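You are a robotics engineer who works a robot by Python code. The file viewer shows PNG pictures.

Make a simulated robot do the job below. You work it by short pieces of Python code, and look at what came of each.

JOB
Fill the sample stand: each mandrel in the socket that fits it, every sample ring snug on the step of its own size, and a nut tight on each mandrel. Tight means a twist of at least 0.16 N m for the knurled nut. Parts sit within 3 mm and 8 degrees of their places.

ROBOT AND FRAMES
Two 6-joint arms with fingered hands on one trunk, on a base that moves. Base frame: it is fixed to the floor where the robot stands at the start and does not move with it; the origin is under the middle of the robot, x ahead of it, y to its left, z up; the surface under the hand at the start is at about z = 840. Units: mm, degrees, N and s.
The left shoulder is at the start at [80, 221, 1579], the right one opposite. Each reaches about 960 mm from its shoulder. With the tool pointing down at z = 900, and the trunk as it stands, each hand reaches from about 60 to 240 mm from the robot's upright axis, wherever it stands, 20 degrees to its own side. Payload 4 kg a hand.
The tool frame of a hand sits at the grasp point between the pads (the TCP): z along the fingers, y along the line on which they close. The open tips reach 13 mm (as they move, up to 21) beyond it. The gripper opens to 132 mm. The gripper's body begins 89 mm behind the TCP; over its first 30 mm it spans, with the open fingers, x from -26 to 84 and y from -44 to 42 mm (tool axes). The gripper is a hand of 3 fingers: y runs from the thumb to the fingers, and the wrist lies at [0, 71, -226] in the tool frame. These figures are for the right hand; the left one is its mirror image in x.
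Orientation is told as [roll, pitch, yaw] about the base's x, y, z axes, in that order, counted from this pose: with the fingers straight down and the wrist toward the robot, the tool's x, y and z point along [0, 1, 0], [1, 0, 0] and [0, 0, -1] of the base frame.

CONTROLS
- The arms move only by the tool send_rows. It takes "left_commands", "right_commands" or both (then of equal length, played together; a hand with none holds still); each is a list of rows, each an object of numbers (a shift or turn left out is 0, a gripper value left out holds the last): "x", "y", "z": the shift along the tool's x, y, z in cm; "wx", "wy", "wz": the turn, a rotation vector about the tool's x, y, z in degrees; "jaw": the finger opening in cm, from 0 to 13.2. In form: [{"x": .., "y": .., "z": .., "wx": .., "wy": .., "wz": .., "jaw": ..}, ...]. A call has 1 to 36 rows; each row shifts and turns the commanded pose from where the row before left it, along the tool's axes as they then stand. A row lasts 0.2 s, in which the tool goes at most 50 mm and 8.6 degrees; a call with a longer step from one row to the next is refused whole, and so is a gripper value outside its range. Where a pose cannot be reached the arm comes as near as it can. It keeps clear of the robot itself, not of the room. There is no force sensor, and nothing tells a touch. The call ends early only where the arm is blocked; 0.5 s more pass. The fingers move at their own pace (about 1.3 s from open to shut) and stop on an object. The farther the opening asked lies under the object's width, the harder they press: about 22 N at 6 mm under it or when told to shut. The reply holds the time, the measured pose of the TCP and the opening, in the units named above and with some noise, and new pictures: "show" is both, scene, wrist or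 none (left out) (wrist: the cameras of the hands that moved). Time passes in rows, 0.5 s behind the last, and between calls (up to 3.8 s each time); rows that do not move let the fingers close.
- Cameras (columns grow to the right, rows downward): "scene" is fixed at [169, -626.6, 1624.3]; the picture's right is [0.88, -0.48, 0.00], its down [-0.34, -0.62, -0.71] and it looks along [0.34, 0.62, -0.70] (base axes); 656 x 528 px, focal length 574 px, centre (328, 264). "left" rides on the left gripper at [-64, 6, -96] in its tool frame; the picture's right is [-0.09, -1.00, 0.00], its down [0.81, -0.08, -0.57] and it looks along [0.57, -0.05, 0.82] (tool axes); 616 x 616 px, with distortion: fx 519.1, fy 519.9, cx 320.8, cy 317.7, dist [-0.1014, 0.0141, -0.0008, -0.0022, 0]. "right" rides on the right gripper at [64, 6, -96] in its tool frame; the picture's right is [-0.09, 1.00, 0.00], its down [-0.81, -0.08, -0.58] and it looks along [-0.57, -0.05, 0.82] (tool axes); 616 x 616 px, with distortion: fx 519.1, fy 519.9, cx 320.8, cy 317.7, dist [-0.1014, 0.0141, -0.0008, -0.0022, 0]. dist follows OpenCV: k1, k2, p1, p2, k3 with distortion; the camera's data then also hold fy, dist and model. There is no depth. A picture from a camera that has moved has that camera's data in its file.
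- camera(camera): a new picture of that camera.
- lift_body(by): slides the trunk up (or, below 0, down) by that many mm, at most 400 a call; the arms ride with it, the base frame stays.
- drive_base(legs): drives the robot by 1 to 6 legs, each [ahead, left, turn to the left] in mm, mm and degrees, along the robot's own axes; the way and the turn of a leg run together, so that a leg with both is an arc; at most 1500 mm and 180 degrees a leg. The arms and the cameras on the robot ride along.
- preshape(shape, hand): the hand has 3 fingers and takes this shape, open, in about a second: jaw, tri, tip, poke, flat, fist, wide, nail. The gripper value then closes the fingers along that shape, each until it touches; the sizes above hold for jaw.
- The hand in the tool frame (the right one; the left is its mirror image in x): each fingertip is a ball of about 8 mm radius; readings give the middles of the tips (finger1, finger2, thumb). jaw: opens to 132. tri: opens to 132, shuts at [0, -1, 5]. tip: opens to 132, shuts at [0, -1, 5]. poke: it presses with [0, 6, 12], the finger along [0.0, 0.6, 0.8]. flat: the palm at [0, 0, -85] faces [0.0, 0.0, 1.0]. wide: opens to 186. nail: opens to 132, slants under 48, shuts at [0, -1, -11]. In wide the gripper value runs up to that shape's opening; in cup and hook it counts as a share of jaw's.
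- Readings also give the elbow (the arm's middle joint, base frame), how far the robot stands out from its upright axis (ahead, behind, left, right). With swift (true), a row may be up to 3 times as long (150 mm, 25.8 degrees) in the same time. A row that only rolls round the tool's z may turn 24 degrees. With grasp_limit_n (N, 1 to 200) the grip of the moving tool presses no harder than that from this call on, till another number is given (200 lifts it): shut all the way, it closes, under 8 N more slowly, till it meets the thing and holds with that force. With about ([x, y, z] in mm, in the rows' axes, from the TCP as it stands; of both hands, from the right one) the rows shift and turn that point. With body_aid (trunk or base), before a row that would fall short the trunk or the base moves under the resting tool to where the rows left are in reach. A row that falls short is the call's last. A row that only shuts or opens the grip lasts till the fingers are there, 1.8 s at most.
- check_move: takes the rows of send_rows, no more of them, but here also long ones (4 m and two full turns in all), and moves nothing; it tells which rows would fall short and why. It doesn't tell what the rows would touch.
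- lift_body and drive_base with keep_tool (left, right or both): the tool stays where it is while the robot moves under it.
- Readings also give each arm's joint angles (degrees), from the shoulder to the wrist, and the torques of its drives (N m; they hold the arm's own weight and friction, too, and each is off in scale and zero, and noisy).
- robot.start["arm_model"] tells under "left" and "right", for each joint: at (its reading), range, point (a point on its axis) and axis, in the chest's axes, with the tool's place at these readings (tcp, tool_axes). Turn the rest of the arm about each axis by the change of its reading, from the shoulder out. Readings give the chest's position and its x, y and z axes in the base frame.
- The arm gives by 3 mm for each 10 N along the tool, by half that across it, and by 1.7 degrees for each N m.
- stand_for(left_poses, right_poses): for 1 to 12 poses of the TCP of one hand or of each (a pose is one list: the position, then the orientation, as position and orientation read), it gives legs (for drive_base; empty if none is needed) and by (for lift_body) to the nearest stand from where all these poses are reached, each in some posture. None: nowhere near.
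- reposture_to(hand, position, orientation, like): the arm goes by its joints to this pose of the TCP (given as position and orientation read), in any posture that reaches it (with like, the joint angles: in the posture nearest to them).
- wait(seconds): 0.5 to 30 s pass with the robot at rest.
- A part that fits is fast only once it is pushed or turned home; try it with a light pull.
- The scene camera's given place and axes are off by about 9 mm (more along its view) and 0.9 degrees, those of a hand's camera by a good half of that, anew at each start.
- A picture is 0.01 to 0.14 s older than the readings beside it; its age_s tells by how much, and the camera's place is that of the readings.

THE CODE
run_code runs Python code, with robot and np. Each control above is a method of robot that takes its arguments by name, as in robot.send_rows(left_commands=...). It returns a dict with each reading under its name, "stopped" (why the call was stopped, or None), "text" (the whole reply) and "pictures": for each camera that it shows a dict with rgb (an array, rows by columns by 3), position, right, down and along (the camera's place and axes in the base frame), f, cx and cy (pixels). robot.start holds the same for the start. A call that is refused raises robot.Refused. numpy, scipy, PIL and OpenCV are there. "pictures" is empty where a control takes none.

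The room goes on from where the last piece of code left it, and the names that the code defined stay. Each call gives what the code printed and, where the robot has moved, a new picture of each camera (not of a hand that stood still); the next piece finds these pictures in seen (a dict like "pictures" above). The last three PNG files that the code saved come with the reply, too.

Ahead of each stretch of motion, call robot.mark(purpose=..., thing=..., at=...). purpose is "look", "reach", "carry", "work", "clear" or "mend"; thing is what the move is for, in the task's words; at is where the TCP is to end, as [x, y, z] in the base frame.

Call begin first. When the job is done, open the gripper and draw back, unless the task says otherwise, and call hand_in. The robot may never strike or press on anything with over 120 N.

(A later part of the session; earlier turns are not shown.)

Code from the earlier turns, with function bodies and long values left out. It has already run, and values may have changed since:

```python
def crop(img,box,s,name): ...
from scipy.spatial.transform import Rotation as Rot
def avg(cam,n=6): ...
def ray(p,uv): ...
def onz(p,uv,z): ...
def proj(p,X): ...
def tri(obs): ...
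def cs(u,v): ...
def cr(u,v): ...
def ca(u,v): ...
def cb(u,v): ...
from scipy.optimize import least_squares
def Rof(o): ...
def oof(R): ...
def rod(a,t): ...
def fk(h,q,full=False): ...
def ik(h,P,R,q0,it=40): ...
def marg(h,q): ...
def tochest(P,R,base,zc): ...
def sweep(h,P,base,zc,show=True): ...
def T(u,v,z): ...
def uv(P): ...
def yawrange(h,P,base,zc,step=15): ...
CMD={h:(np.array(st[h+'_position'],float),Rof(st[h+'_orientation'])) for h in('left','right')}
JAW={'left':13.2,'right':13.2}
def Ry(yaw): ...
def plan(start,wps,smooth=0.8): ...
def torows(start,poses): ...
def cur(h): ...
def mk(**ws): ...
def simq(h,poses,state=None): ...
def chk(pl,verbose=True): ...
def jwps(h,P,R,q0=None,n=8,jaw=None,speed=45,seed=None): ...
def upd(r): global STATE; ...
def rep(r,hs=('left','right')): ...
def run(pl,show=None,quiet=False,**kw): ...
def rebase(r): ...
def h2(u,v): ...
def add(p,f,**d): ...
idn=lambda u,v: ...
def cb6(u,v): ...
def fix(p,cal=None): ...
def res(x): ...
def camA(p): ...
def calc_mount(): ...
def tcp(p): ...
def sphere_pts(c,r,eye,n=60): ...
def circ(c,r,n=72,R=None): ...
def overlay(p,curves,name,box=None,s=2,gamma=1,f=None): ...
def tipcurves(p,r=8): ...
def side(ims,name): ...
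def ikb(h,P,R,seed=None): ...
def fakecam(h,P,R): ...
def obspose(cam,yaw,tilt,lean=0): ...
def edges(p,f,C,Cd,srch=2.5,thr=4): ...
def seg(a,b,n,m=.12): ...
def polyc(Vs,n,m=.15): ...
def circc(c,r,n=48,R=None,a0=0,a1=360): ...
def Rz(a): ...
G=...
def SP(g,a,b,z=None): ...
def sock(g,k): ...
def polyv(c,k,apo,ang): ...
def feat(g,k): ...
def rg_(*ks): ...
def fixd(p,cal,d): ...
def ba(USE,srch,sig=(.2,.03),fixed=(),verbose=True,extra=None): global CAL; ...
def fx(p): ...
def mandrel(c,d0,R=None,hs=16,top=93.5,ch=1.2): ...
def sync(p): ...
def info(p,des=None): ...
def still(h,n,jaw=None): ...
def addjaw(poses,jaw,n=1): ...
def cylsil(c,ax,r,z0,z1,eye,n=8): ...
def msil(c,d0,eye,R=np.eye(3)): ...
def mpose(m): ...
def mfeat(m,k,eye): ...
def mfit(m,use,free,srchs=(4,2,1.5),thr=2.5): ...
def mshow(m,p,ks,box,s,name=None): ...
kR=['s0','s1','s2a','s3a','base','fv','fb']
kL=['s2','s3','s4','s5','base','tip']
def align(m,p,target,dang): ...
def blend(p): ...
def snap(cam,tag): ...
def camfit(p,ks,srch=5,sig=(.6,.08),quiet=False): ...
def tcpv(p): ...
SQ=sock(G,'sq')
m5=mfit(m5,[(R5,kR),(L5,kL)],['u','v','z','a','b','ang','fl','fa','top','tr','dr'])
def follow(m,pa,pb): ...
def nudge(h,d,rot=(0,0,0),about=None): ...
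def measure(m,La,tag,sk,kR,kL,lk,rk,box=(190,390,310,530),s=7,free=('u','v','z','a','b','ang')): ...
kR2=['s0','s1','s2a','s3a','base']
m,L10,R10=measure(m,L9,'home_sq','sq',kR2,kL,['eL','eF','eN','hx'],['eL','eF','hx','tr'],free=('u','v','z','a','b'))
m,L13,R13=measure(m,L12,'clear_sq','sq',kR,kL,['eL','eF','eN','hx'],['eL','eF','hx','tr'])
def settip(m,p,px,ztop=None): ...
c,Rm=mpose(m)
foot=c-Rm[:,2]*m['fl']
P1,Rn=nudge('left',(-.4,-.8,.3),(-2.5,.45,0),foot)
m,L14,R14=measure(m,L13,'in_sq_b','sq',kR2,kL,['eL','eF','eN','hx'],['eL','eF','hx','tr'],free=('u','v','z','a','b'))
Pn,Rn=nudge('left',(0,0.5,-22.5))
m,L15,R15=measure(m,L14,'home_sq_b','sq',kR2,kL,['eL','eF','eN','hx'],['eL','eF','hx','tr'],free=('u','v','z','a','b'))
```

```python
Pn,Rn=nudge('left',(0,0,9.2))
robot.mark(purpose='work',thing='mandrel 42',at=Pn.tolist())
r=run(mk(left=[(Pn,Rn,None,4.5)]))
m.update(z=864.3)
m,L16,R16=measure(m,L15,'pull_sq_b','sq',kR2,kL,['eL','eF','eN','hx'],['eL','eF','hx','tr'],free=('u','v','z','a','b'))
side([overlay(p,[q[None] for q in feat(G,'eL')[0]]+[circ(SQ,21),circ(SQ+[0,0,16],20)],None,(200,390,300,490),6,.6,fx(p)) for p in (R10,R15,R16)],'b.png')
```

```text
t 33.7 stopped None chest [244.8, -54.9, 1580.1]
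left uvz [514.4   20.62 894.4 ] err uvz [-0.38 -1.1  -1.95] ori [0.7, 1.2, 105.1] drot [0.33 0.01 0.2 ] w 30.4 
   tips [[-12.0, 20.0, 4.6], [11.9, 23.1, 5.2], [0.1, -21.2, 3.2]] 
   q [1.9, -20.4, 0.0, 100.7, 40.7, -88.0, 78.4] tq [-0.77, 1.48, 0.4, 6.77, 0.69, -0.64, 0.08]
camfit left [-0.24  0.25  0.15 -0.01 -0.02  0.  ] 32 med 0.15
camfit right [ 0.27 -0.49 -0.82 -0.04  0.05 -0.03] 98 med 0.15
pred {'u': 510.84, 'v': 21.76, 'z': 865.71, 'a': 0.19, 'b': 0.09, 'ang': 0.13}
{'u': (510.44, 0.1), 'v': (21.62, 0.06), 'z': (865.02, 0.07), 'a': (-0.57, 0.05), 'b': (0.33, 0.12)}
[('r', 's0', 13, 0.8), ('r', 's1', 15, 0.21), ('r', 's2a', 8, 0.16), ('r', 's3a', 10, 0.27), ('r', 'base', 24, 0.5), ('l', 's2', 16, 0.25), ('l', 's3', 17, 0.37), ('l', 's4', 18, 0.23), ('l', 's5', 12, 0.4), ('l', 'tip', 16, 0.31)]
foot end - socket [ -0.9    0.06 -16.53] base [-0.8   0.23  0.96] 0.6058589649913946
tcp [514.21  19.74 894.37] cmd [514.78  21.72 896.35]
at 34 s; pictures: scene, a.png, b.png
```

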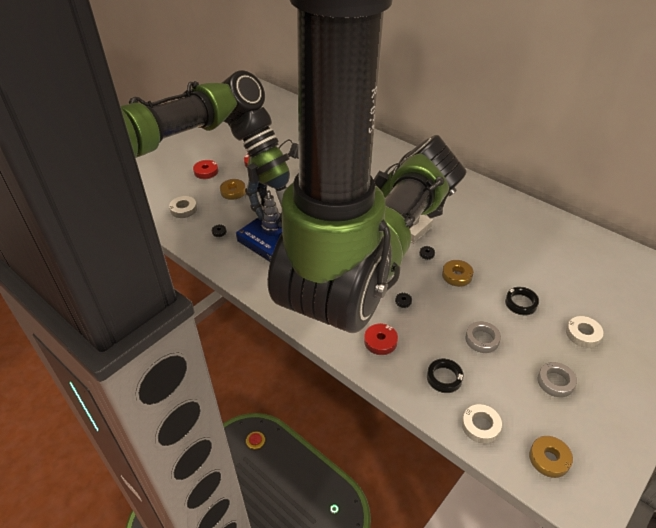

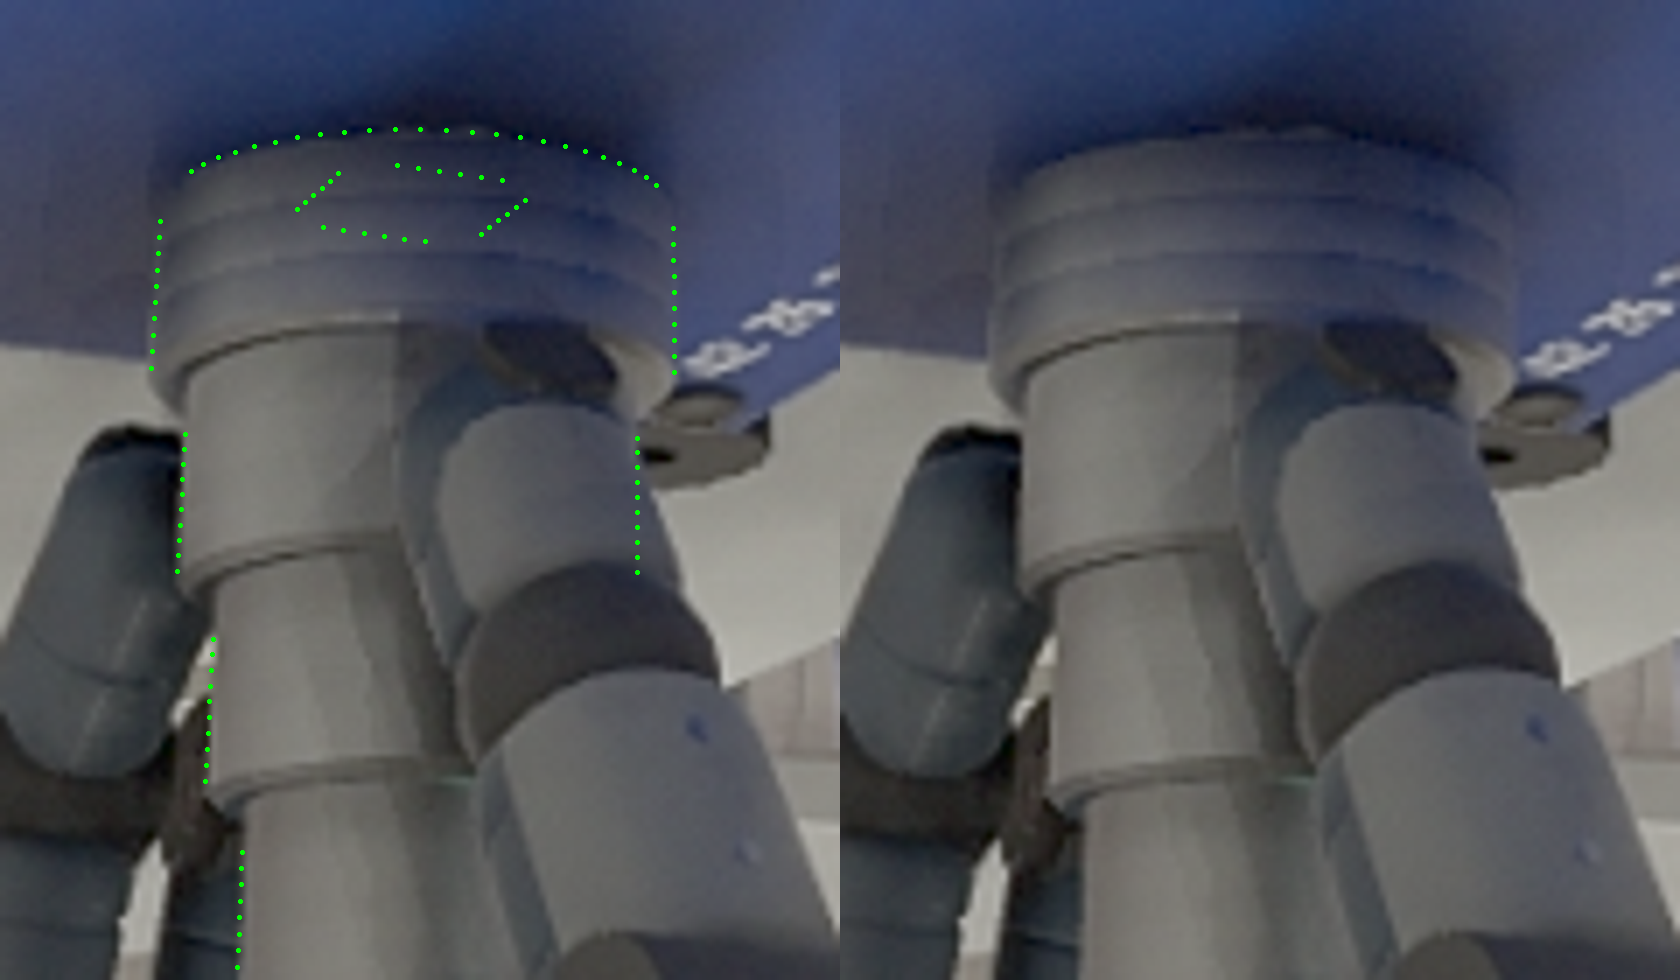

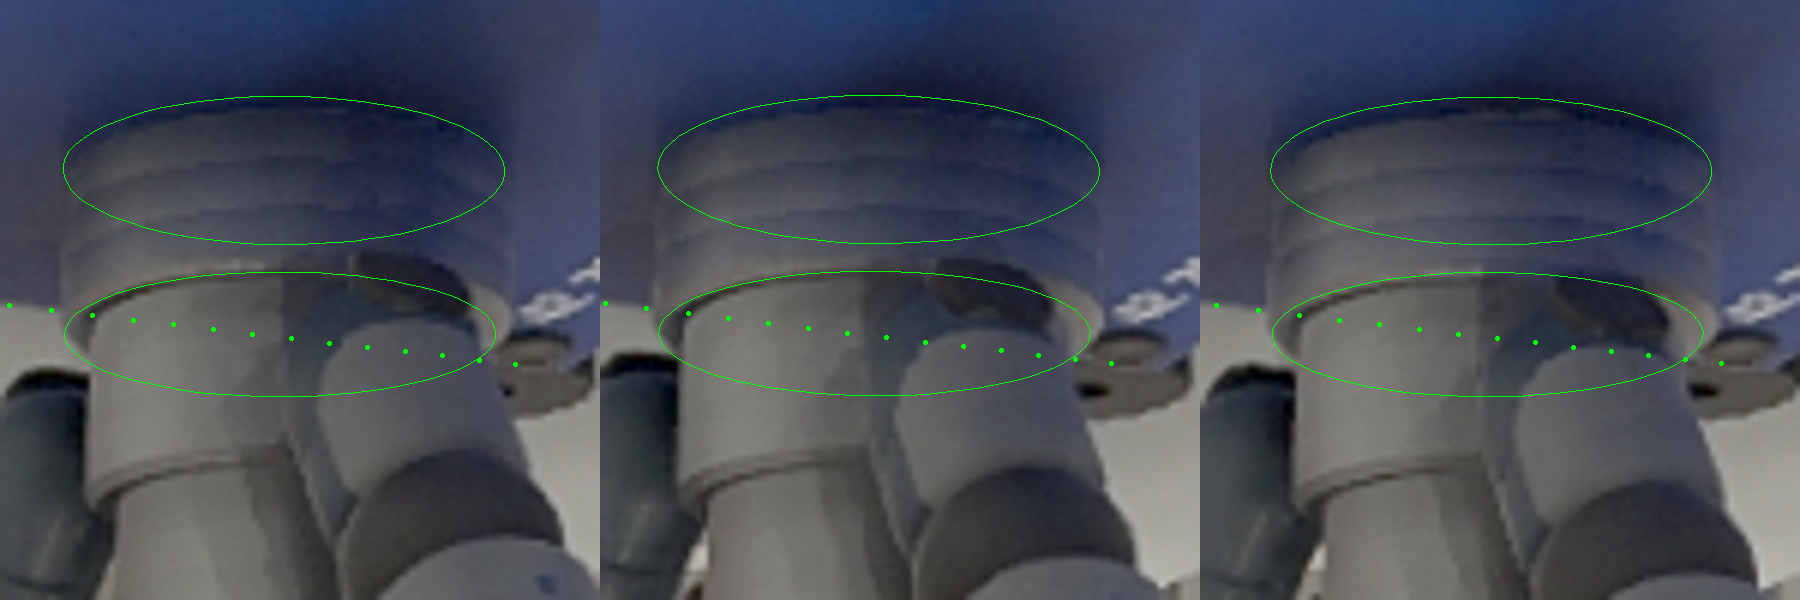

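```python
def shiftcmd(h,d,rot=(0,0,0)):
    P,R=CMD[h]; CMD[h]=(P+T(*d),Rot.from_rotvec(T(*rot),degrees=True).as_matrix()@R)
Pn,Rn=nudge('left',(0,0,-3.5))
robot.mark(purpose='clear',thing='mandrel 42',at=(Pn+[0,0,85]).tolist())
r=run({'left':[(Pn,Rn,15),(Pn,Rn,15),(Pn,Rn,50)]},quiet=True)
shiftcmd('left',(-.7,-1.0,-.3),(.2,-.12,.15))
P0,R0_=CMD['left']
Rg=Ry(90); Pg=T(713.7,-166.7,891.5)-Rg@np.array([0.2,1.0,0])
Po,Ro=obspose(T(625,-290,975),-145,25)
pl=mk(left=[(P0+[0,0,45],None,50,25),(P0+T(25,-5,88),None,50,35),(Pg+T(-15,15,92),Rg,48,45),(Pg+[0,0,55],Rg,48,30),(Pg,Rg,48,18)],right=[(Po,Ro,76,10)])
chk(pl,False)
pl['left']=addjaw(pl['left'],15); pl['right']=addjaw(pl['right'],76)
robot.mark(purpose='reach',thing='mandrel 38',at=Pg.tolist())
r=run(pl)
L17=snap('left','grip_m3');R17=snap('right','obs2'); info(L17);info(R17)
c=T(713.7,-166.7,862)
overlay(L17,mandrel(c,38)+msil(c,38,fix(L17)['position'])+tipcurves(L17),'a.png',(200,160,480,590),2,.6)
```

```text
check: every row is in reach
left fingertips at the last pose, as now bent (base frame): [[728.0, 125.0, 886.0], [706.0, 117.0, 886.0], [740.0, 58.0, 887.0]]
right fingertips at the last pose, as now bent (base frame): [[591.0, -38.0, 905.0], [573.0, -25.0, 915.0], [635.0, 45.0, 911.0]]
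left 16 max err 0.0 min margin 19 end [-23.  17.  60.  41. -65.  99.]
right 16 max err 0.0 min margin 20 end [ -6. -13.  94.  43. -60. 145.]
t 40.9 stopped None chest [245.5, -56.4, 1579.2]
left uvz [ 714.45 -169.28  891.4 ] err uvz [ 0.55 -1.58 -0.1 ] ori [0.0, -0.2, 110.2] drot [ 0.2 -0.  -0.1] w 27.2 
   tips [[-12.3, 18.7, 4.5], [11.4, 20.2, 4.4], [0.2, -20.7, 2.1]] 
   q [-23.8, 15.6, 0.0, 62.1, 40.1, -65.7, 100.1] tq [-0.24, 15.25, 0.48, 7.6, 0.36, -0.03, -0.08]
right uvz [ 573.44 -205.73  916.9 ] err uvz [-0.04  0.24  2.39] ori [-24.8, 0.2, -124.7] drot [-0.05 -0.28 -0.  ] w 76.1 
   tips [[12.1, 46.2, 5.1], [-11.8, 46.6, 5.2], [0.1, -47.7, 3.8]] 
   q [-6.2, -14.0, 0.0, 96.0, 43.2, -59.4, 145.4] tq [0.3, 4.58, -0.89, 4.88, 0.56, 0.13, -0.04]
left grip_m3 tcp [ 713.64 -169.45  891.76] err [-0.26 -1.75  0.26] drot [ 0.27  0.03 -0.09] yaw 89.9
right obs2 tcp [ 573.88 -206.6   915.97] err [ 0.39 -0.63  1.46] drot [-0.02 -0.3  -0.03] yaw -145.0
at 41 s; pictures: scene, right, left, a.png
```

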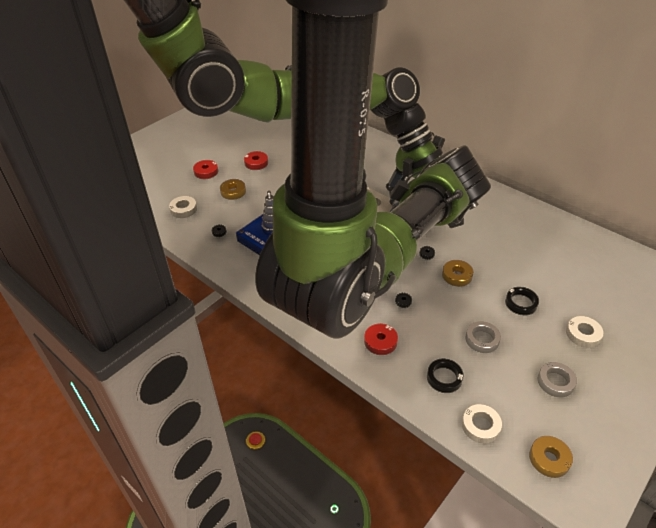

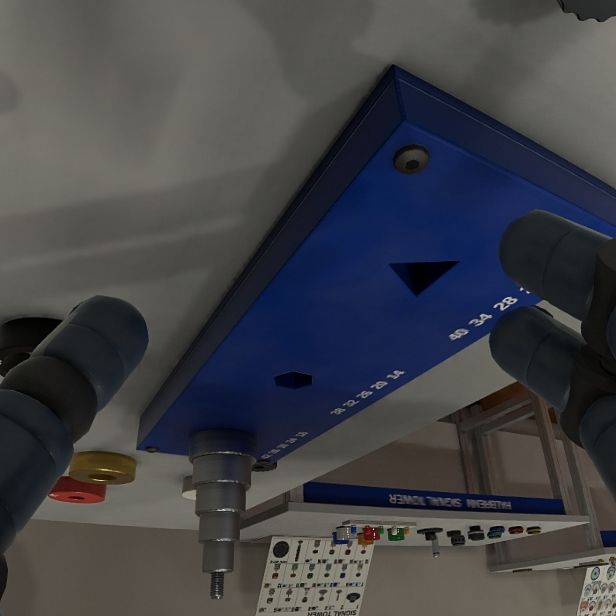

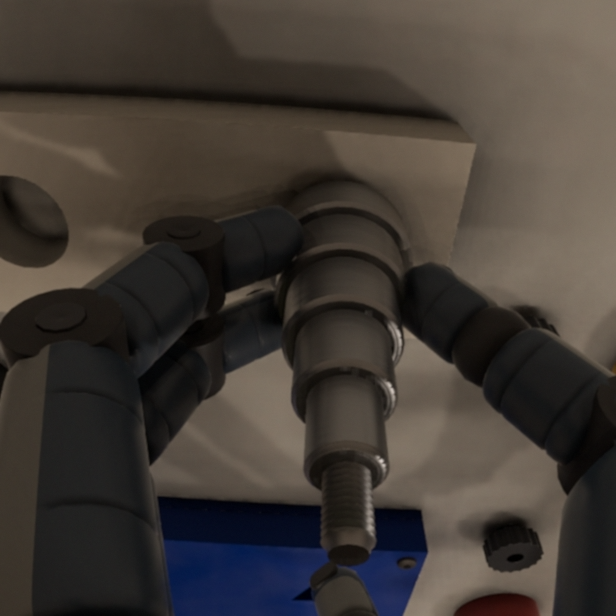

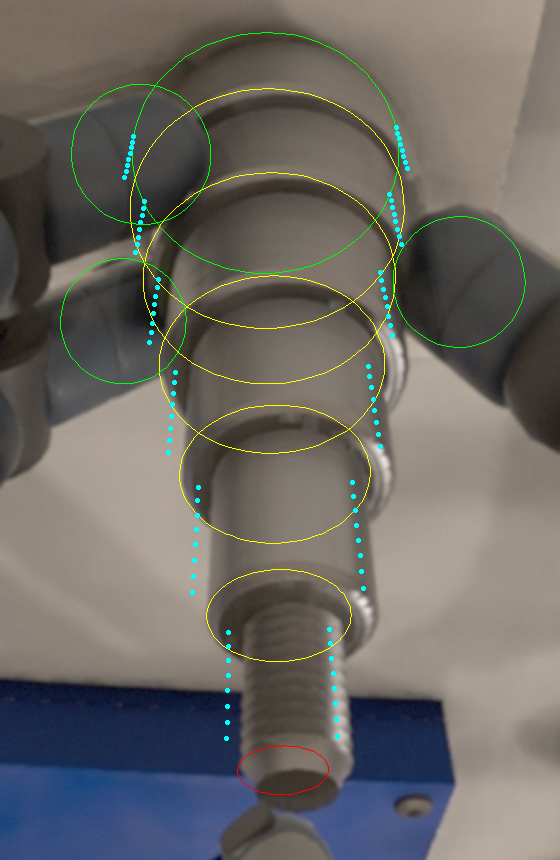

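```python
HX=sock(G,'hx')
shiftcmd('left',(0,-.8,0),(.15,0,0))
P0,Rg=CMD['left']; Ph=HX+[0,0,64]-Rg@np.array([0.8,0.8,0])
robot.mark(purpose='carry',thing='mandrel 38',at=Ph.tolist())
pl={'left':plan(cur('left'),[(P0+[0,0,24],None,None,12),(P0+T(0,5,48),None,None,22),(T(700,-95,942),None,None,35),(T(640,-68,940),None,None,35),(Ph,None,None,35)])}
r=run(pl)
L18=snap('left','hover_hx');R18=snap('right','hover_hx'); info(L18);info(R18)
camfit(R18,['eL','eF','eR','hx','tr']);camfit(L18,['eL','eF','eN','tr'])
overlay(R18,[],'a.png',(220,350,380,550),6,.6)
```

```text
t 44.7 stopped None chest [246.5, -54.1, 1580.5]
left uvz [515.08 -80.18 927.6 ] err uvz [ 1.99 -0.76 -0.46] ori [0.0, -0.1, 110.2] drot [-0.05  0.   -0.1 ] w 27.1 
   tips [[-12.3, 18.7, 4.5], [11.4, 20.2, 4.4], [0.2, -20.7, 2.1]] 
   q [-22.9, -20.1, 0.0, 106.3, 38.3, -72.8, 105.1] tq [-0.89, 3.09, 0.39, 7.65, 0.44, 0.13, -0.02]
left hover_hx tcp [514.67 -79.82 928.  ] err [ 1.58 -0.41 -0.06] drot [-0.05  0.05 -0.09] yaw 89.9
right hover_hx tcp [ 573.91 -206.25  916.  ] err [ 0.42 -0.28  1.49] drot [-0.04 -0.37 -0.08] yaw -145.1
camfit right [ 0.28 -1.03  0.14 -0.04  0.06 -0.09] 111 med 0.22
camfit left [-0.16 -0.34  0.57  0.03 -0.03 -0.02] 43 med 0.16
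at 45 s; pictures: scene, left, a.png
```

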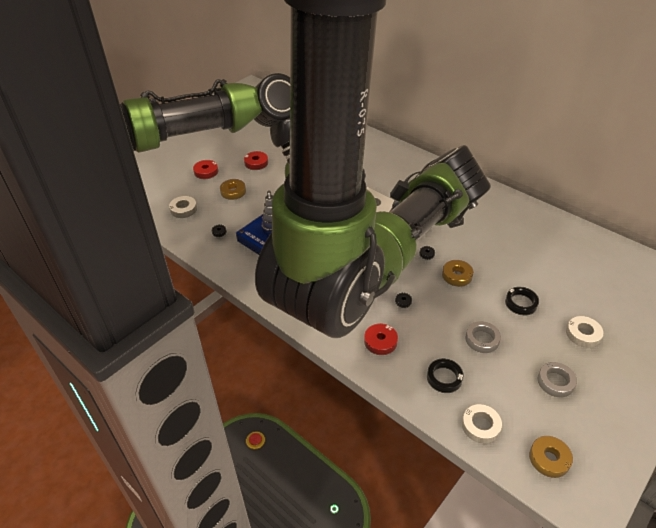

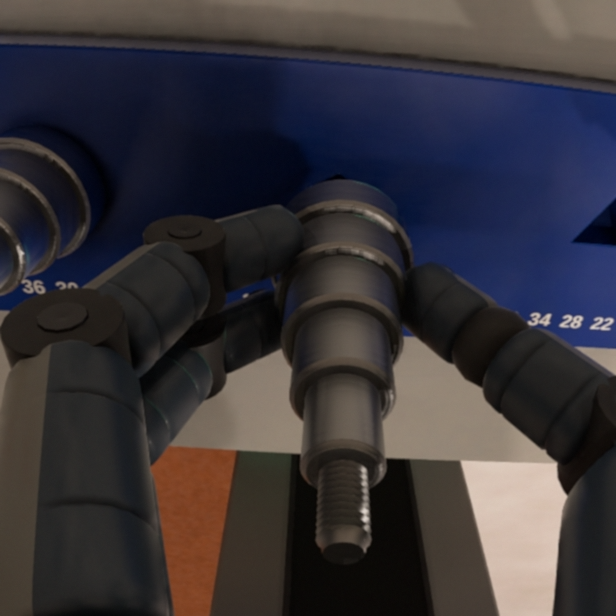

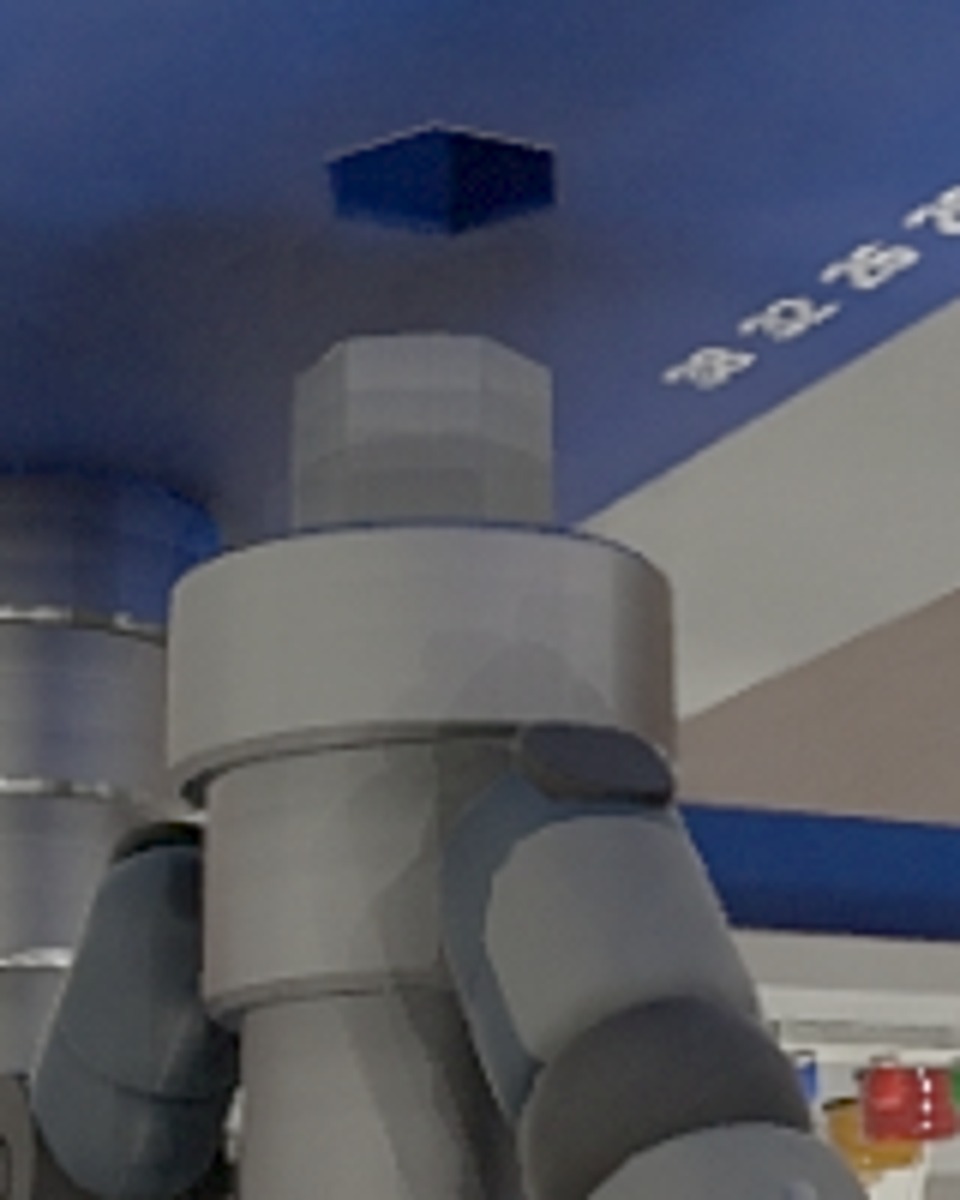

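```python
MSQ=dict(m5)
P,R=tcpv(L18); c=uv(P+R@[0.8,.8,29.5])
m=dict(m5,u=c[0],v=c[1],z=c[2],a=0,b=0,ang=-27,d0=38,k='hx',fa=8.6)
m=settip(m,L18,(343.5,552))
kR=['s0','s1a','s2a','s3a','base','fv','fb']
m=mfit(m,[(R18,kR),(L18,kL)],['u','v','z','a','b','ang'],(4,3))
m=mfit(m,[(R18,kR),(L18,kL)],['u','v','z','a','b','ang','fa','fl'],(2,1.5))
side([mshow(m,R18,kR,(230,360,350,550),5),mshow(m,L18,kL,(240,160,440,590),2.2)],'a.png')
c,Rm=mpose(m); print('foot end - socket',uv(c-Rm[:,2]*m['fl']-HX)); print(uv(tcpv(L18)[0]-CMD['left'][0]))
```

```text
{'u': (514.68, 0.08), 'v': (-79.18, 0.1), 'z': (898.79, 0.1), 'a': (-1.4, 0.08), 'b': (-0.01, 0.11), 'ang': (-28.38, 1.41)}
[('r', 's0', 20, 0.14), ('r', 's1a', 10, 0.37), ('r', 's2a', 10, 0.97), ('r', 's3a', 10, 0.73), ('r', 'base', 24, 1.03), ('r', 'fv', 32, 0.29), ('r', 'fb', 24, 0.18), ('l', 's2', 19, 0.3), ('l', 's3', 18, 0.33), ('l', 's4', 19, 0.32), ('l', 's5', 20, 0.25), ('l', 'base', 21, 0.23), ('l', 'tip', 24, 0.42)]
{'u': (514.68, 0.03), 'v': (-79.19, 0.04), 'z': (898.68, 0.05), 'a': (-1.4, 0.03), 'b': (-0.12, 0.05), 'ang': (-28.46, 0.46), 'fa': (8.75, 0.04), 'fl': (17.39, 0.08)}
[('r', 's0', 20, 0.1), ('r', 's1a', 10, 0.24), ('r', 's2a', 7, 0.41), ('r', 's3a', 10, 0.46), ('r', 'base', 24, 1.23), ('r', 'fv', 33, 0.09), ('r', 'fb', 24, 0.14), ('l', 's2', 20, 0.3), ('l', 's3', 17, 0.26), ('l', 's4', 19, 0.26), ('l', 's5', 20, 0.29), ('l', 'base', 20, 0.2), ('l', 'tip', 23, 0.32)]
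foot end - socket [ 2.42 -1.01 17.24]
[ 1.56 -0.19 -0.75]
at 45 s; pictures: a.png
```

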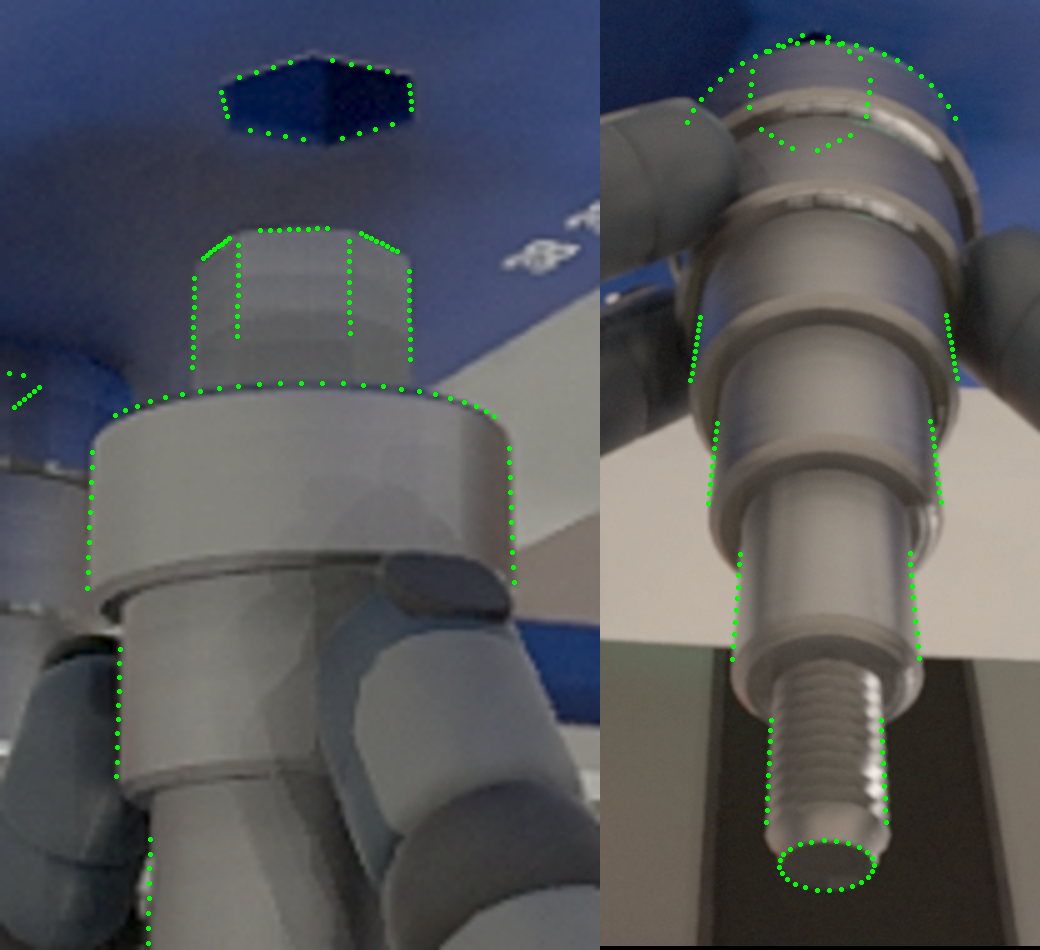

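```python
def goalign(m,p,target,dang,bias=(0,0,0)):
    c,Rm=mpose(m); P,R=tcpv(p); D=Rz(dang)@Rm.T
    Pn=target+D@(P-c); Pc,Rc=CMD['left']
    return Pc+(Pn-P)+T(*bias),D@Rc
Pn,Rn=goalign(m,L18,HX+[0,0,19.8],G['sa']-m['ang'],(0.4,0,0))
robot.mark(purpose='carry',thing='mandrel 38',at=Pn.tolist())
r=run(mk(left=[(Pn,Rn,None,10)]))
LK=['eF','eN','tr'];RK=['eL','eF','eR','tr'];BX=(235,350,355,490)
m,L19,R19=measure(m,L18,'over_hx','hx',kR,kL,LK,RK,BX)
```

```text
t 46.7 stopped None chest [246.4, -54.1, 1580.5]
left uvz [513.09 -80.08 911.2 ] err uvz [ 1.39 -0.7  -2.01] ori [-0.2, -1.2, 139.5] drot [-0.15 -0.45  0.12] w 27.1 
   tips [[-12.3, 18.7, 4.5], [11.4, 20.2, 4.4], [0.2, -20.7, 2.1]] 
   q [-29.7, -23.4, 0.0, 106.1, 24.8, -51.1, 138.1] tq [-0.92, 2.18, 0.44, 7.95, 0.06, 0.5, -0.03]
camfit left [ 0.2   0.37  0.07  0.    0.01 -0.03] 38 med 0.08
camfit right [ 0.29 -1.04  0.15 -0.06  0.09 -0.1 ] 89 med 0.18
pred {'u': 511.79, 'v': -79.81, 'z': 882.81, 'a': -0.16, 'b': -0.4, 'ang': 0.8}
{'u': (511.71, 0.04), 'v': (-79.84, 0.04), 'z': (882.96, 0.05), 'a': (-0.34, 0.05), 'b': (-0.09, 0.05), 'ang': (0.31, 0.5)}
[('r', 's0', 19, 0.19), ('r', 's1a', 10, 0.29), ('r', 's2a', 10, 0.31), ('r', 's3a', 2, 0.54), ('r', 'base', 24, 0.87), ('r', 'fv', 20, 0.27), ('r', 'fb', 16, 0.12), ('l', 's2', 17, 0.28), ('l', 's3', 18, 0.35), ('l', 's4', 19, 0.26), ('l', 's5', 19, 0.63), ('l', 'base', 16, 0.08), ('l', 'tip', 23, 0.82)]
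foot end - socket [-0.55 -1.33  1.51] base [-0.58 -1.23 18.9 ] 0.6058589649913946
tcp [512.16 -80.68 911.42] cmd [511.69 -79.38 913.21]
at 47 s; pictures: scene, left, a.png
```

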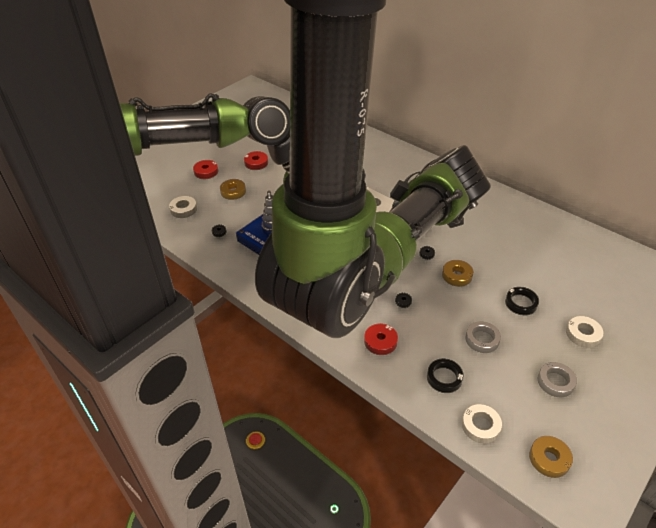

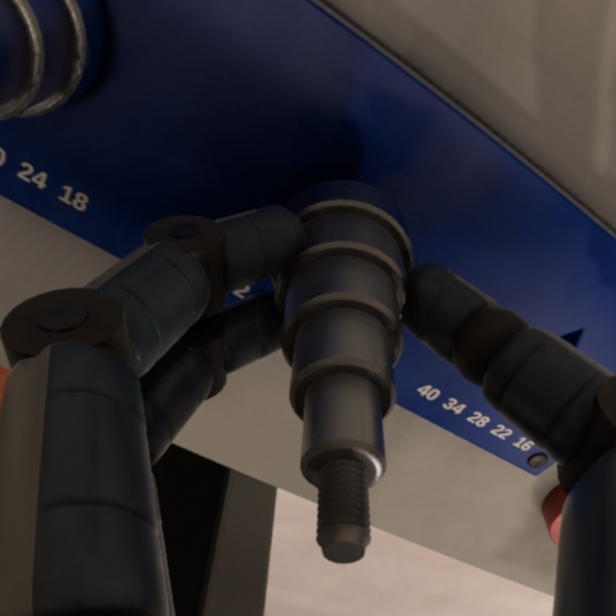

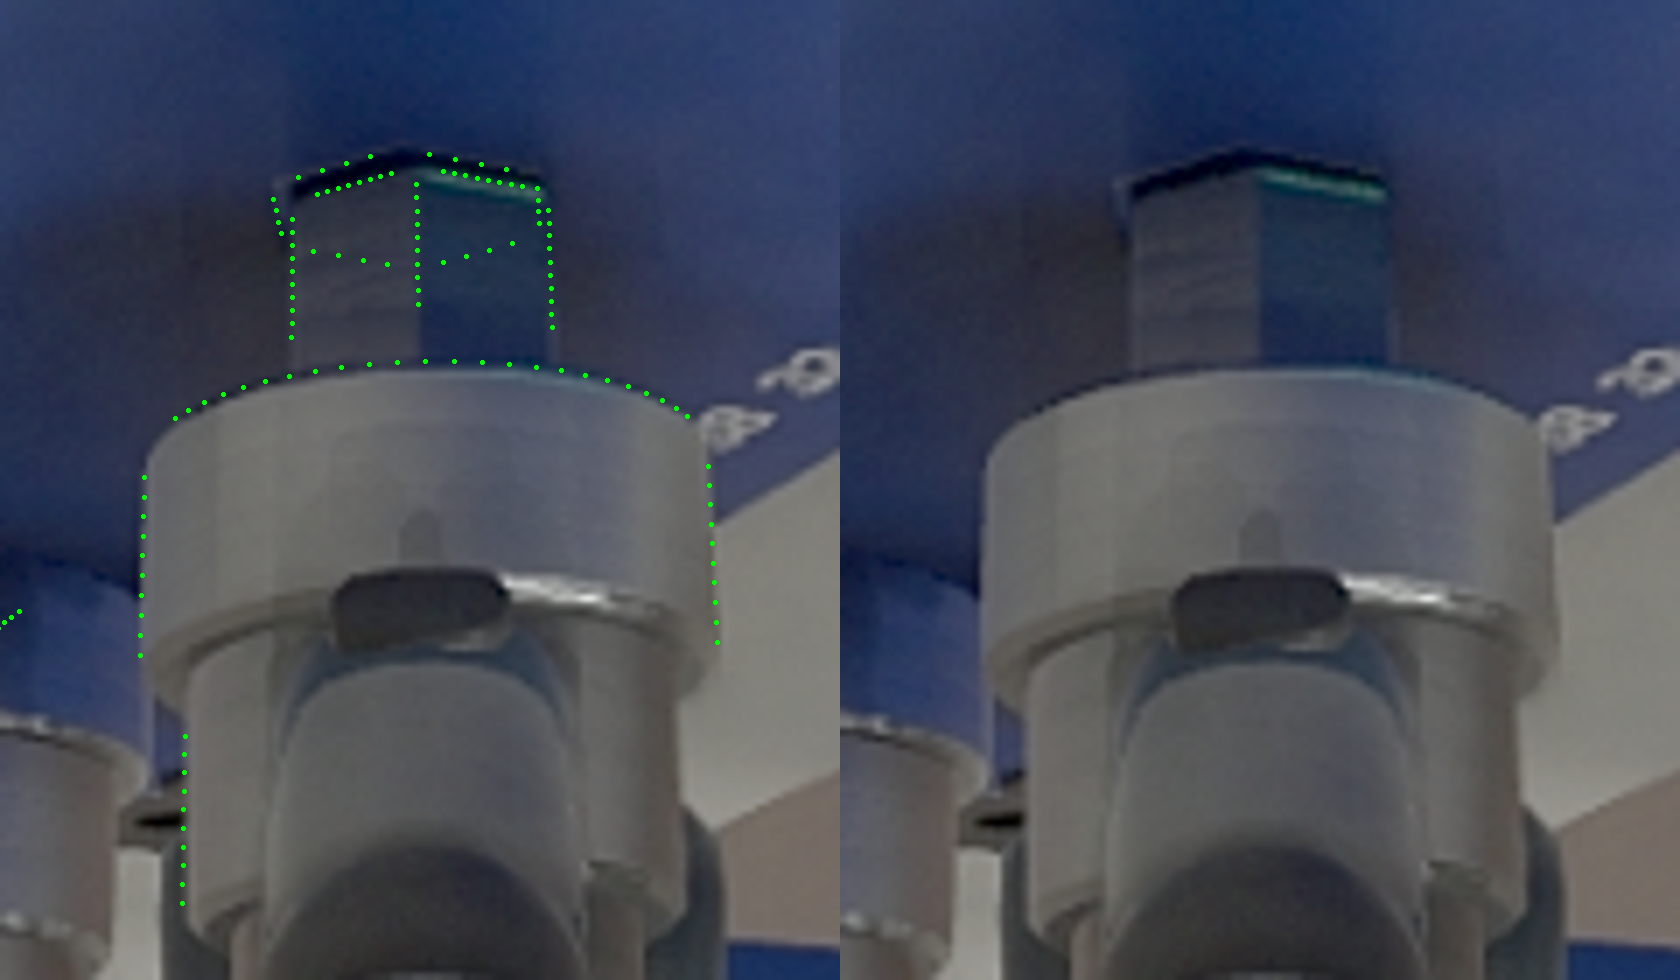

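```python
foot=mpose(m)[0]-[0,0,17.4]
P1,Rn=nudge('left',(.35,1.1,-.3),(.25,.1,.1),foot)
robot.mark(purpose='carry',thing='mandrel 38',at=(P1-[0,0,19]).tolist())
r=run({'left':[(P1,Rn,15),(P1-[0,0,.6],Rn,15),(P1-[0,0,2.2],Rn,15),(P1-[0,0,5],Rn,15)]})
kR2=['s0','s1a','s2a','base']
m,L20,R20=measure(m,L19,'in_hx','hx',kR2,kL,LK,RK,BX,free=('u','v','z','a','b'))
```

```text
t 48.0 stopped None chest [246.8, -54.4, 1580.4]
left uvz [512.55 -78.93 906.  ] err uvz [ 0.43 -0.44 -1.92] ori [0.1, -1.7, 139.4] drot [-0.11 -0.04 -0.07] w 27.1 
   tips [[-12.3, 18.7, 4.5], [12.0, 19.2, 5.3], [0.2, -20.7, 2.1]] 
   q [-29.3, -23.1, 0.0, 105.1, 25.0, -50.9, 137.6] tq [-1.04, 1.62, 0.26, 6.97, -0.21, 0.02, 0.07]
camfit left [-0.03  0.35  0.03  0.01 -0.01 -0.05] 38 med 0.06
camfit right [ 0.29 -1.14  0.21 -0.06  0.07 -0.11] 90 med 0.18
pred {'u': 511.56, 'v': -78.31, 'z': 877.51, 'a': -0.02, 'b': 0.34, 'ang': 0.31}
{'u': (511.94, 0.04), 'v': (-78.63, 0.05), 'z': (877.76, 0.05), 'a': (-0.76, 0.05), 'b': (-0.11, 0.05)}
[('r', 's0', 19, 0.09), ('r', 's1a', 10, 0.28), ('r', 's2a', 10, 0.59), ('r', 'base', 24, 0.28), ('l', 's2', 19, 0.26), ('l', 's3', 15, 0.41), ('l', 's4', 19, 0.29), ('l', 's5', 19, 0.7), ('l', 'base', 12, 0.07), ('l', 'tip', 18, 1.05)]
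foot end - socket [-0.31 -0.24 -3.69] base [-0.35 -0.01 13.7 ] 0.6058589649913946
tcp [512.22 -79.31 905.96] cmd [512.13 -78.49 907.92]
at 48 s; pictures: scene, left, a.png
```

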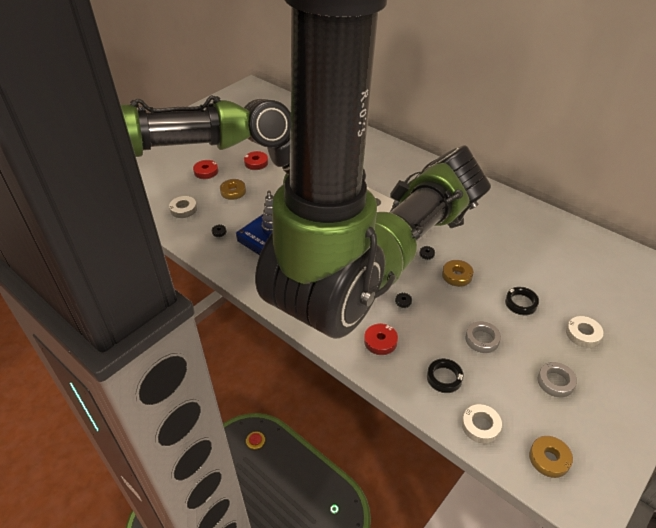

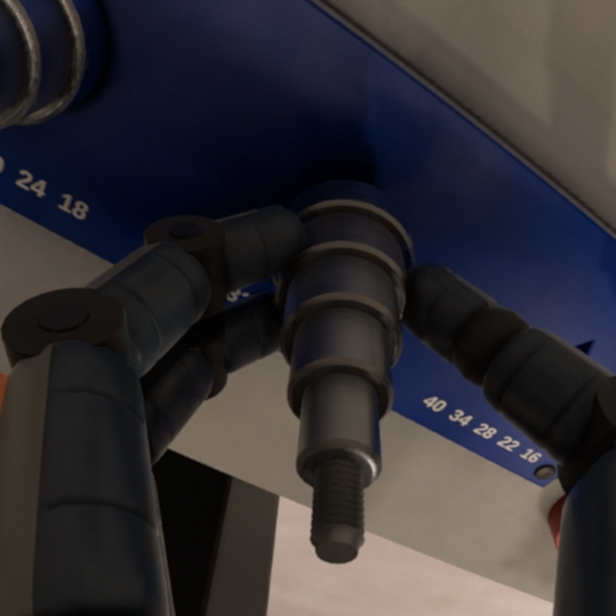

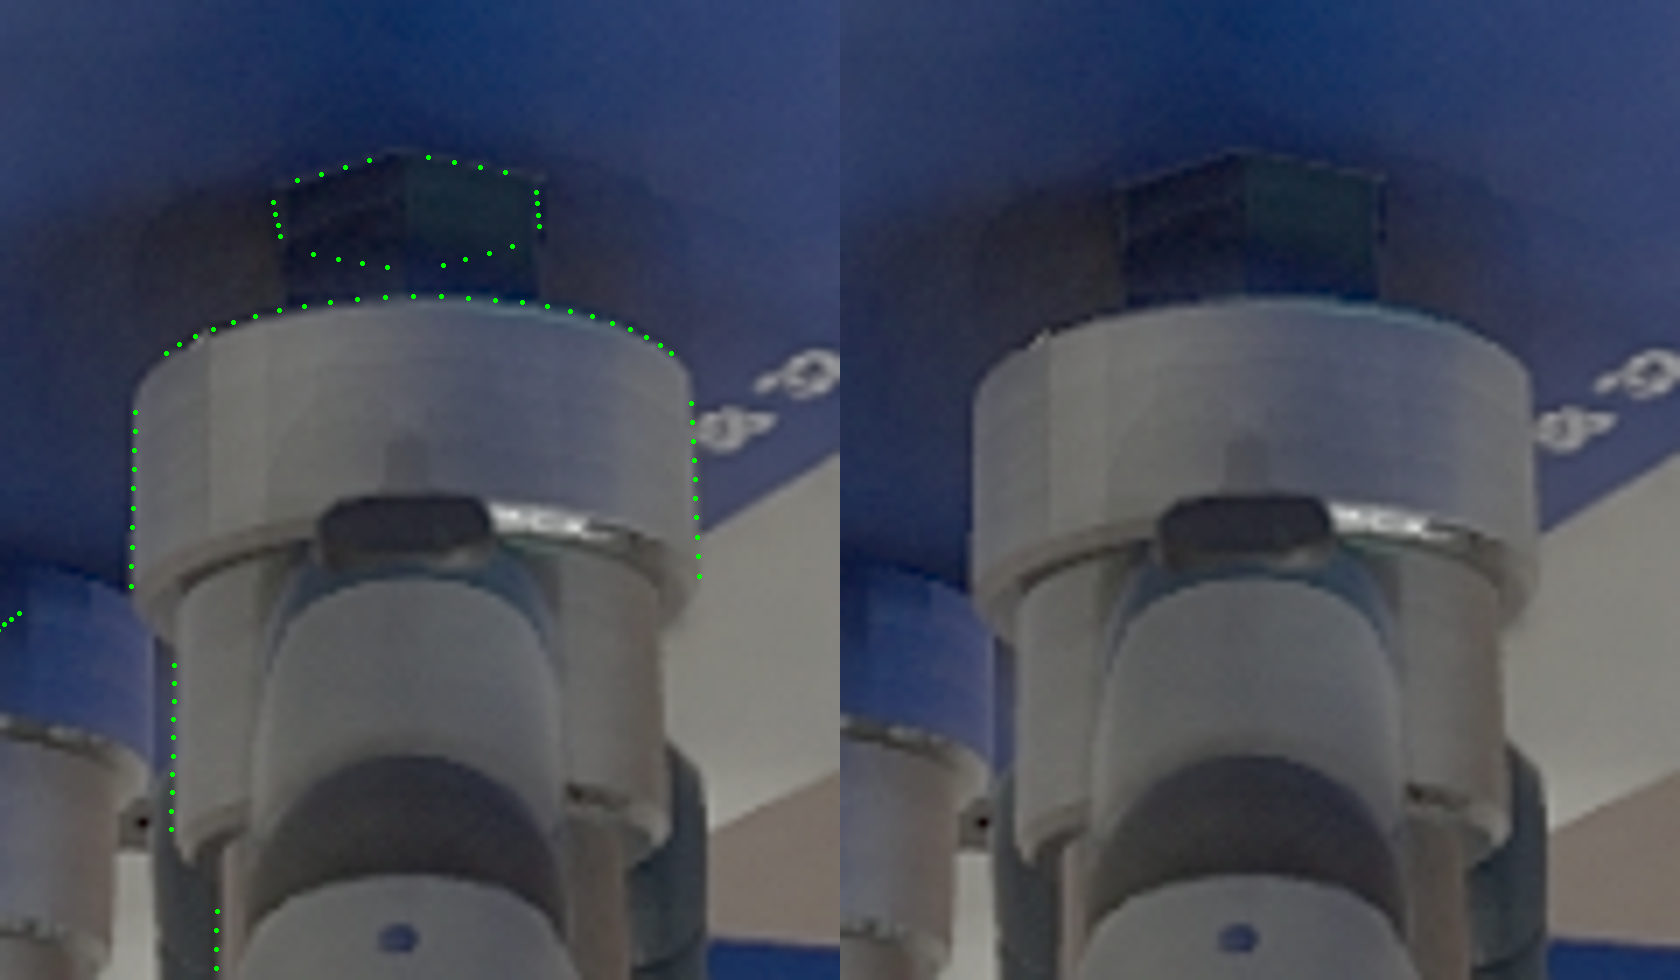

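```python
Pn,Rn=nudge('left',(0,0,-18.2))
robot.mark(purpose='work',thing='mandrel 38',at=Pn.tolist())
r=run(mk(left=[(Pn,Rn,None,5)]))
m,L21,R21=measure(m,L20,'home_hx','hx',kR2,kL,LK,RK,BX,free=('u','v','z','a','b'))
```

```text
t 49.8 stopped None chest [242.2, -54.5, 1580.1]
left uvz [511.92 -78.9  891.9 ] err uvz [-0.21 -0.42  2.18] ori [0.0, -1.6, 139.4] drot [-0.15 -0.18 -0.07] w 27.2 
   tips [[-12.3, 18.7, 4.5], [11.9, 19.3, 4.3], [0.2, -20.7, 2.1]] 
   q [-29.3, -22.4, 0.0, 102.2, 25.9, -48.8, 136.2] tq [0.11, -1.36, 0.42, 2.81, -0.71, -0.08, -0.18]
camfit left [-0.13 -0.33 -0.62  0.03 -0.02 -0.06] 35 med 0.08
camfit right [-0.26 -0.89  0.27 -0.12  0.03 -0.1 ] 88 med 0.27
pred {'u': 512.34, 'v': -77.82, 'z': 864.22, 'a': -0.75, 'b': -0.25, 'ang': 0.29}
{'u': (511.57, 0.07), 'v': (-78.13, 0.07), 'z': (864.61, 0.08), 'a': (-0.44, 0.09), 'b': (0.69, 0.1)}
[('r', 's0', 13, 0.2), ('r', 's1a', 10, 0.12), ('r', 's2a', 10, 0.57), ('r', 'base', 15, 1.39), ('l', 's2', 15, 0.31), ('l', 's3', 14, 0.49), ('l', 's4', 19, 0.25), ('l', 's5', 14, 0.33), ('l', 'tip', 15, 0.16)]
foot end - socket [ -0.93   0.35 -16.83] base [-0.72  0.48  0.56] 0.6058589649913946
tcp [512.55 -78.51 892.42] cmd [512.13 -78.49 889.72]
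at 50 s; pictures: scene, left, a.png
```

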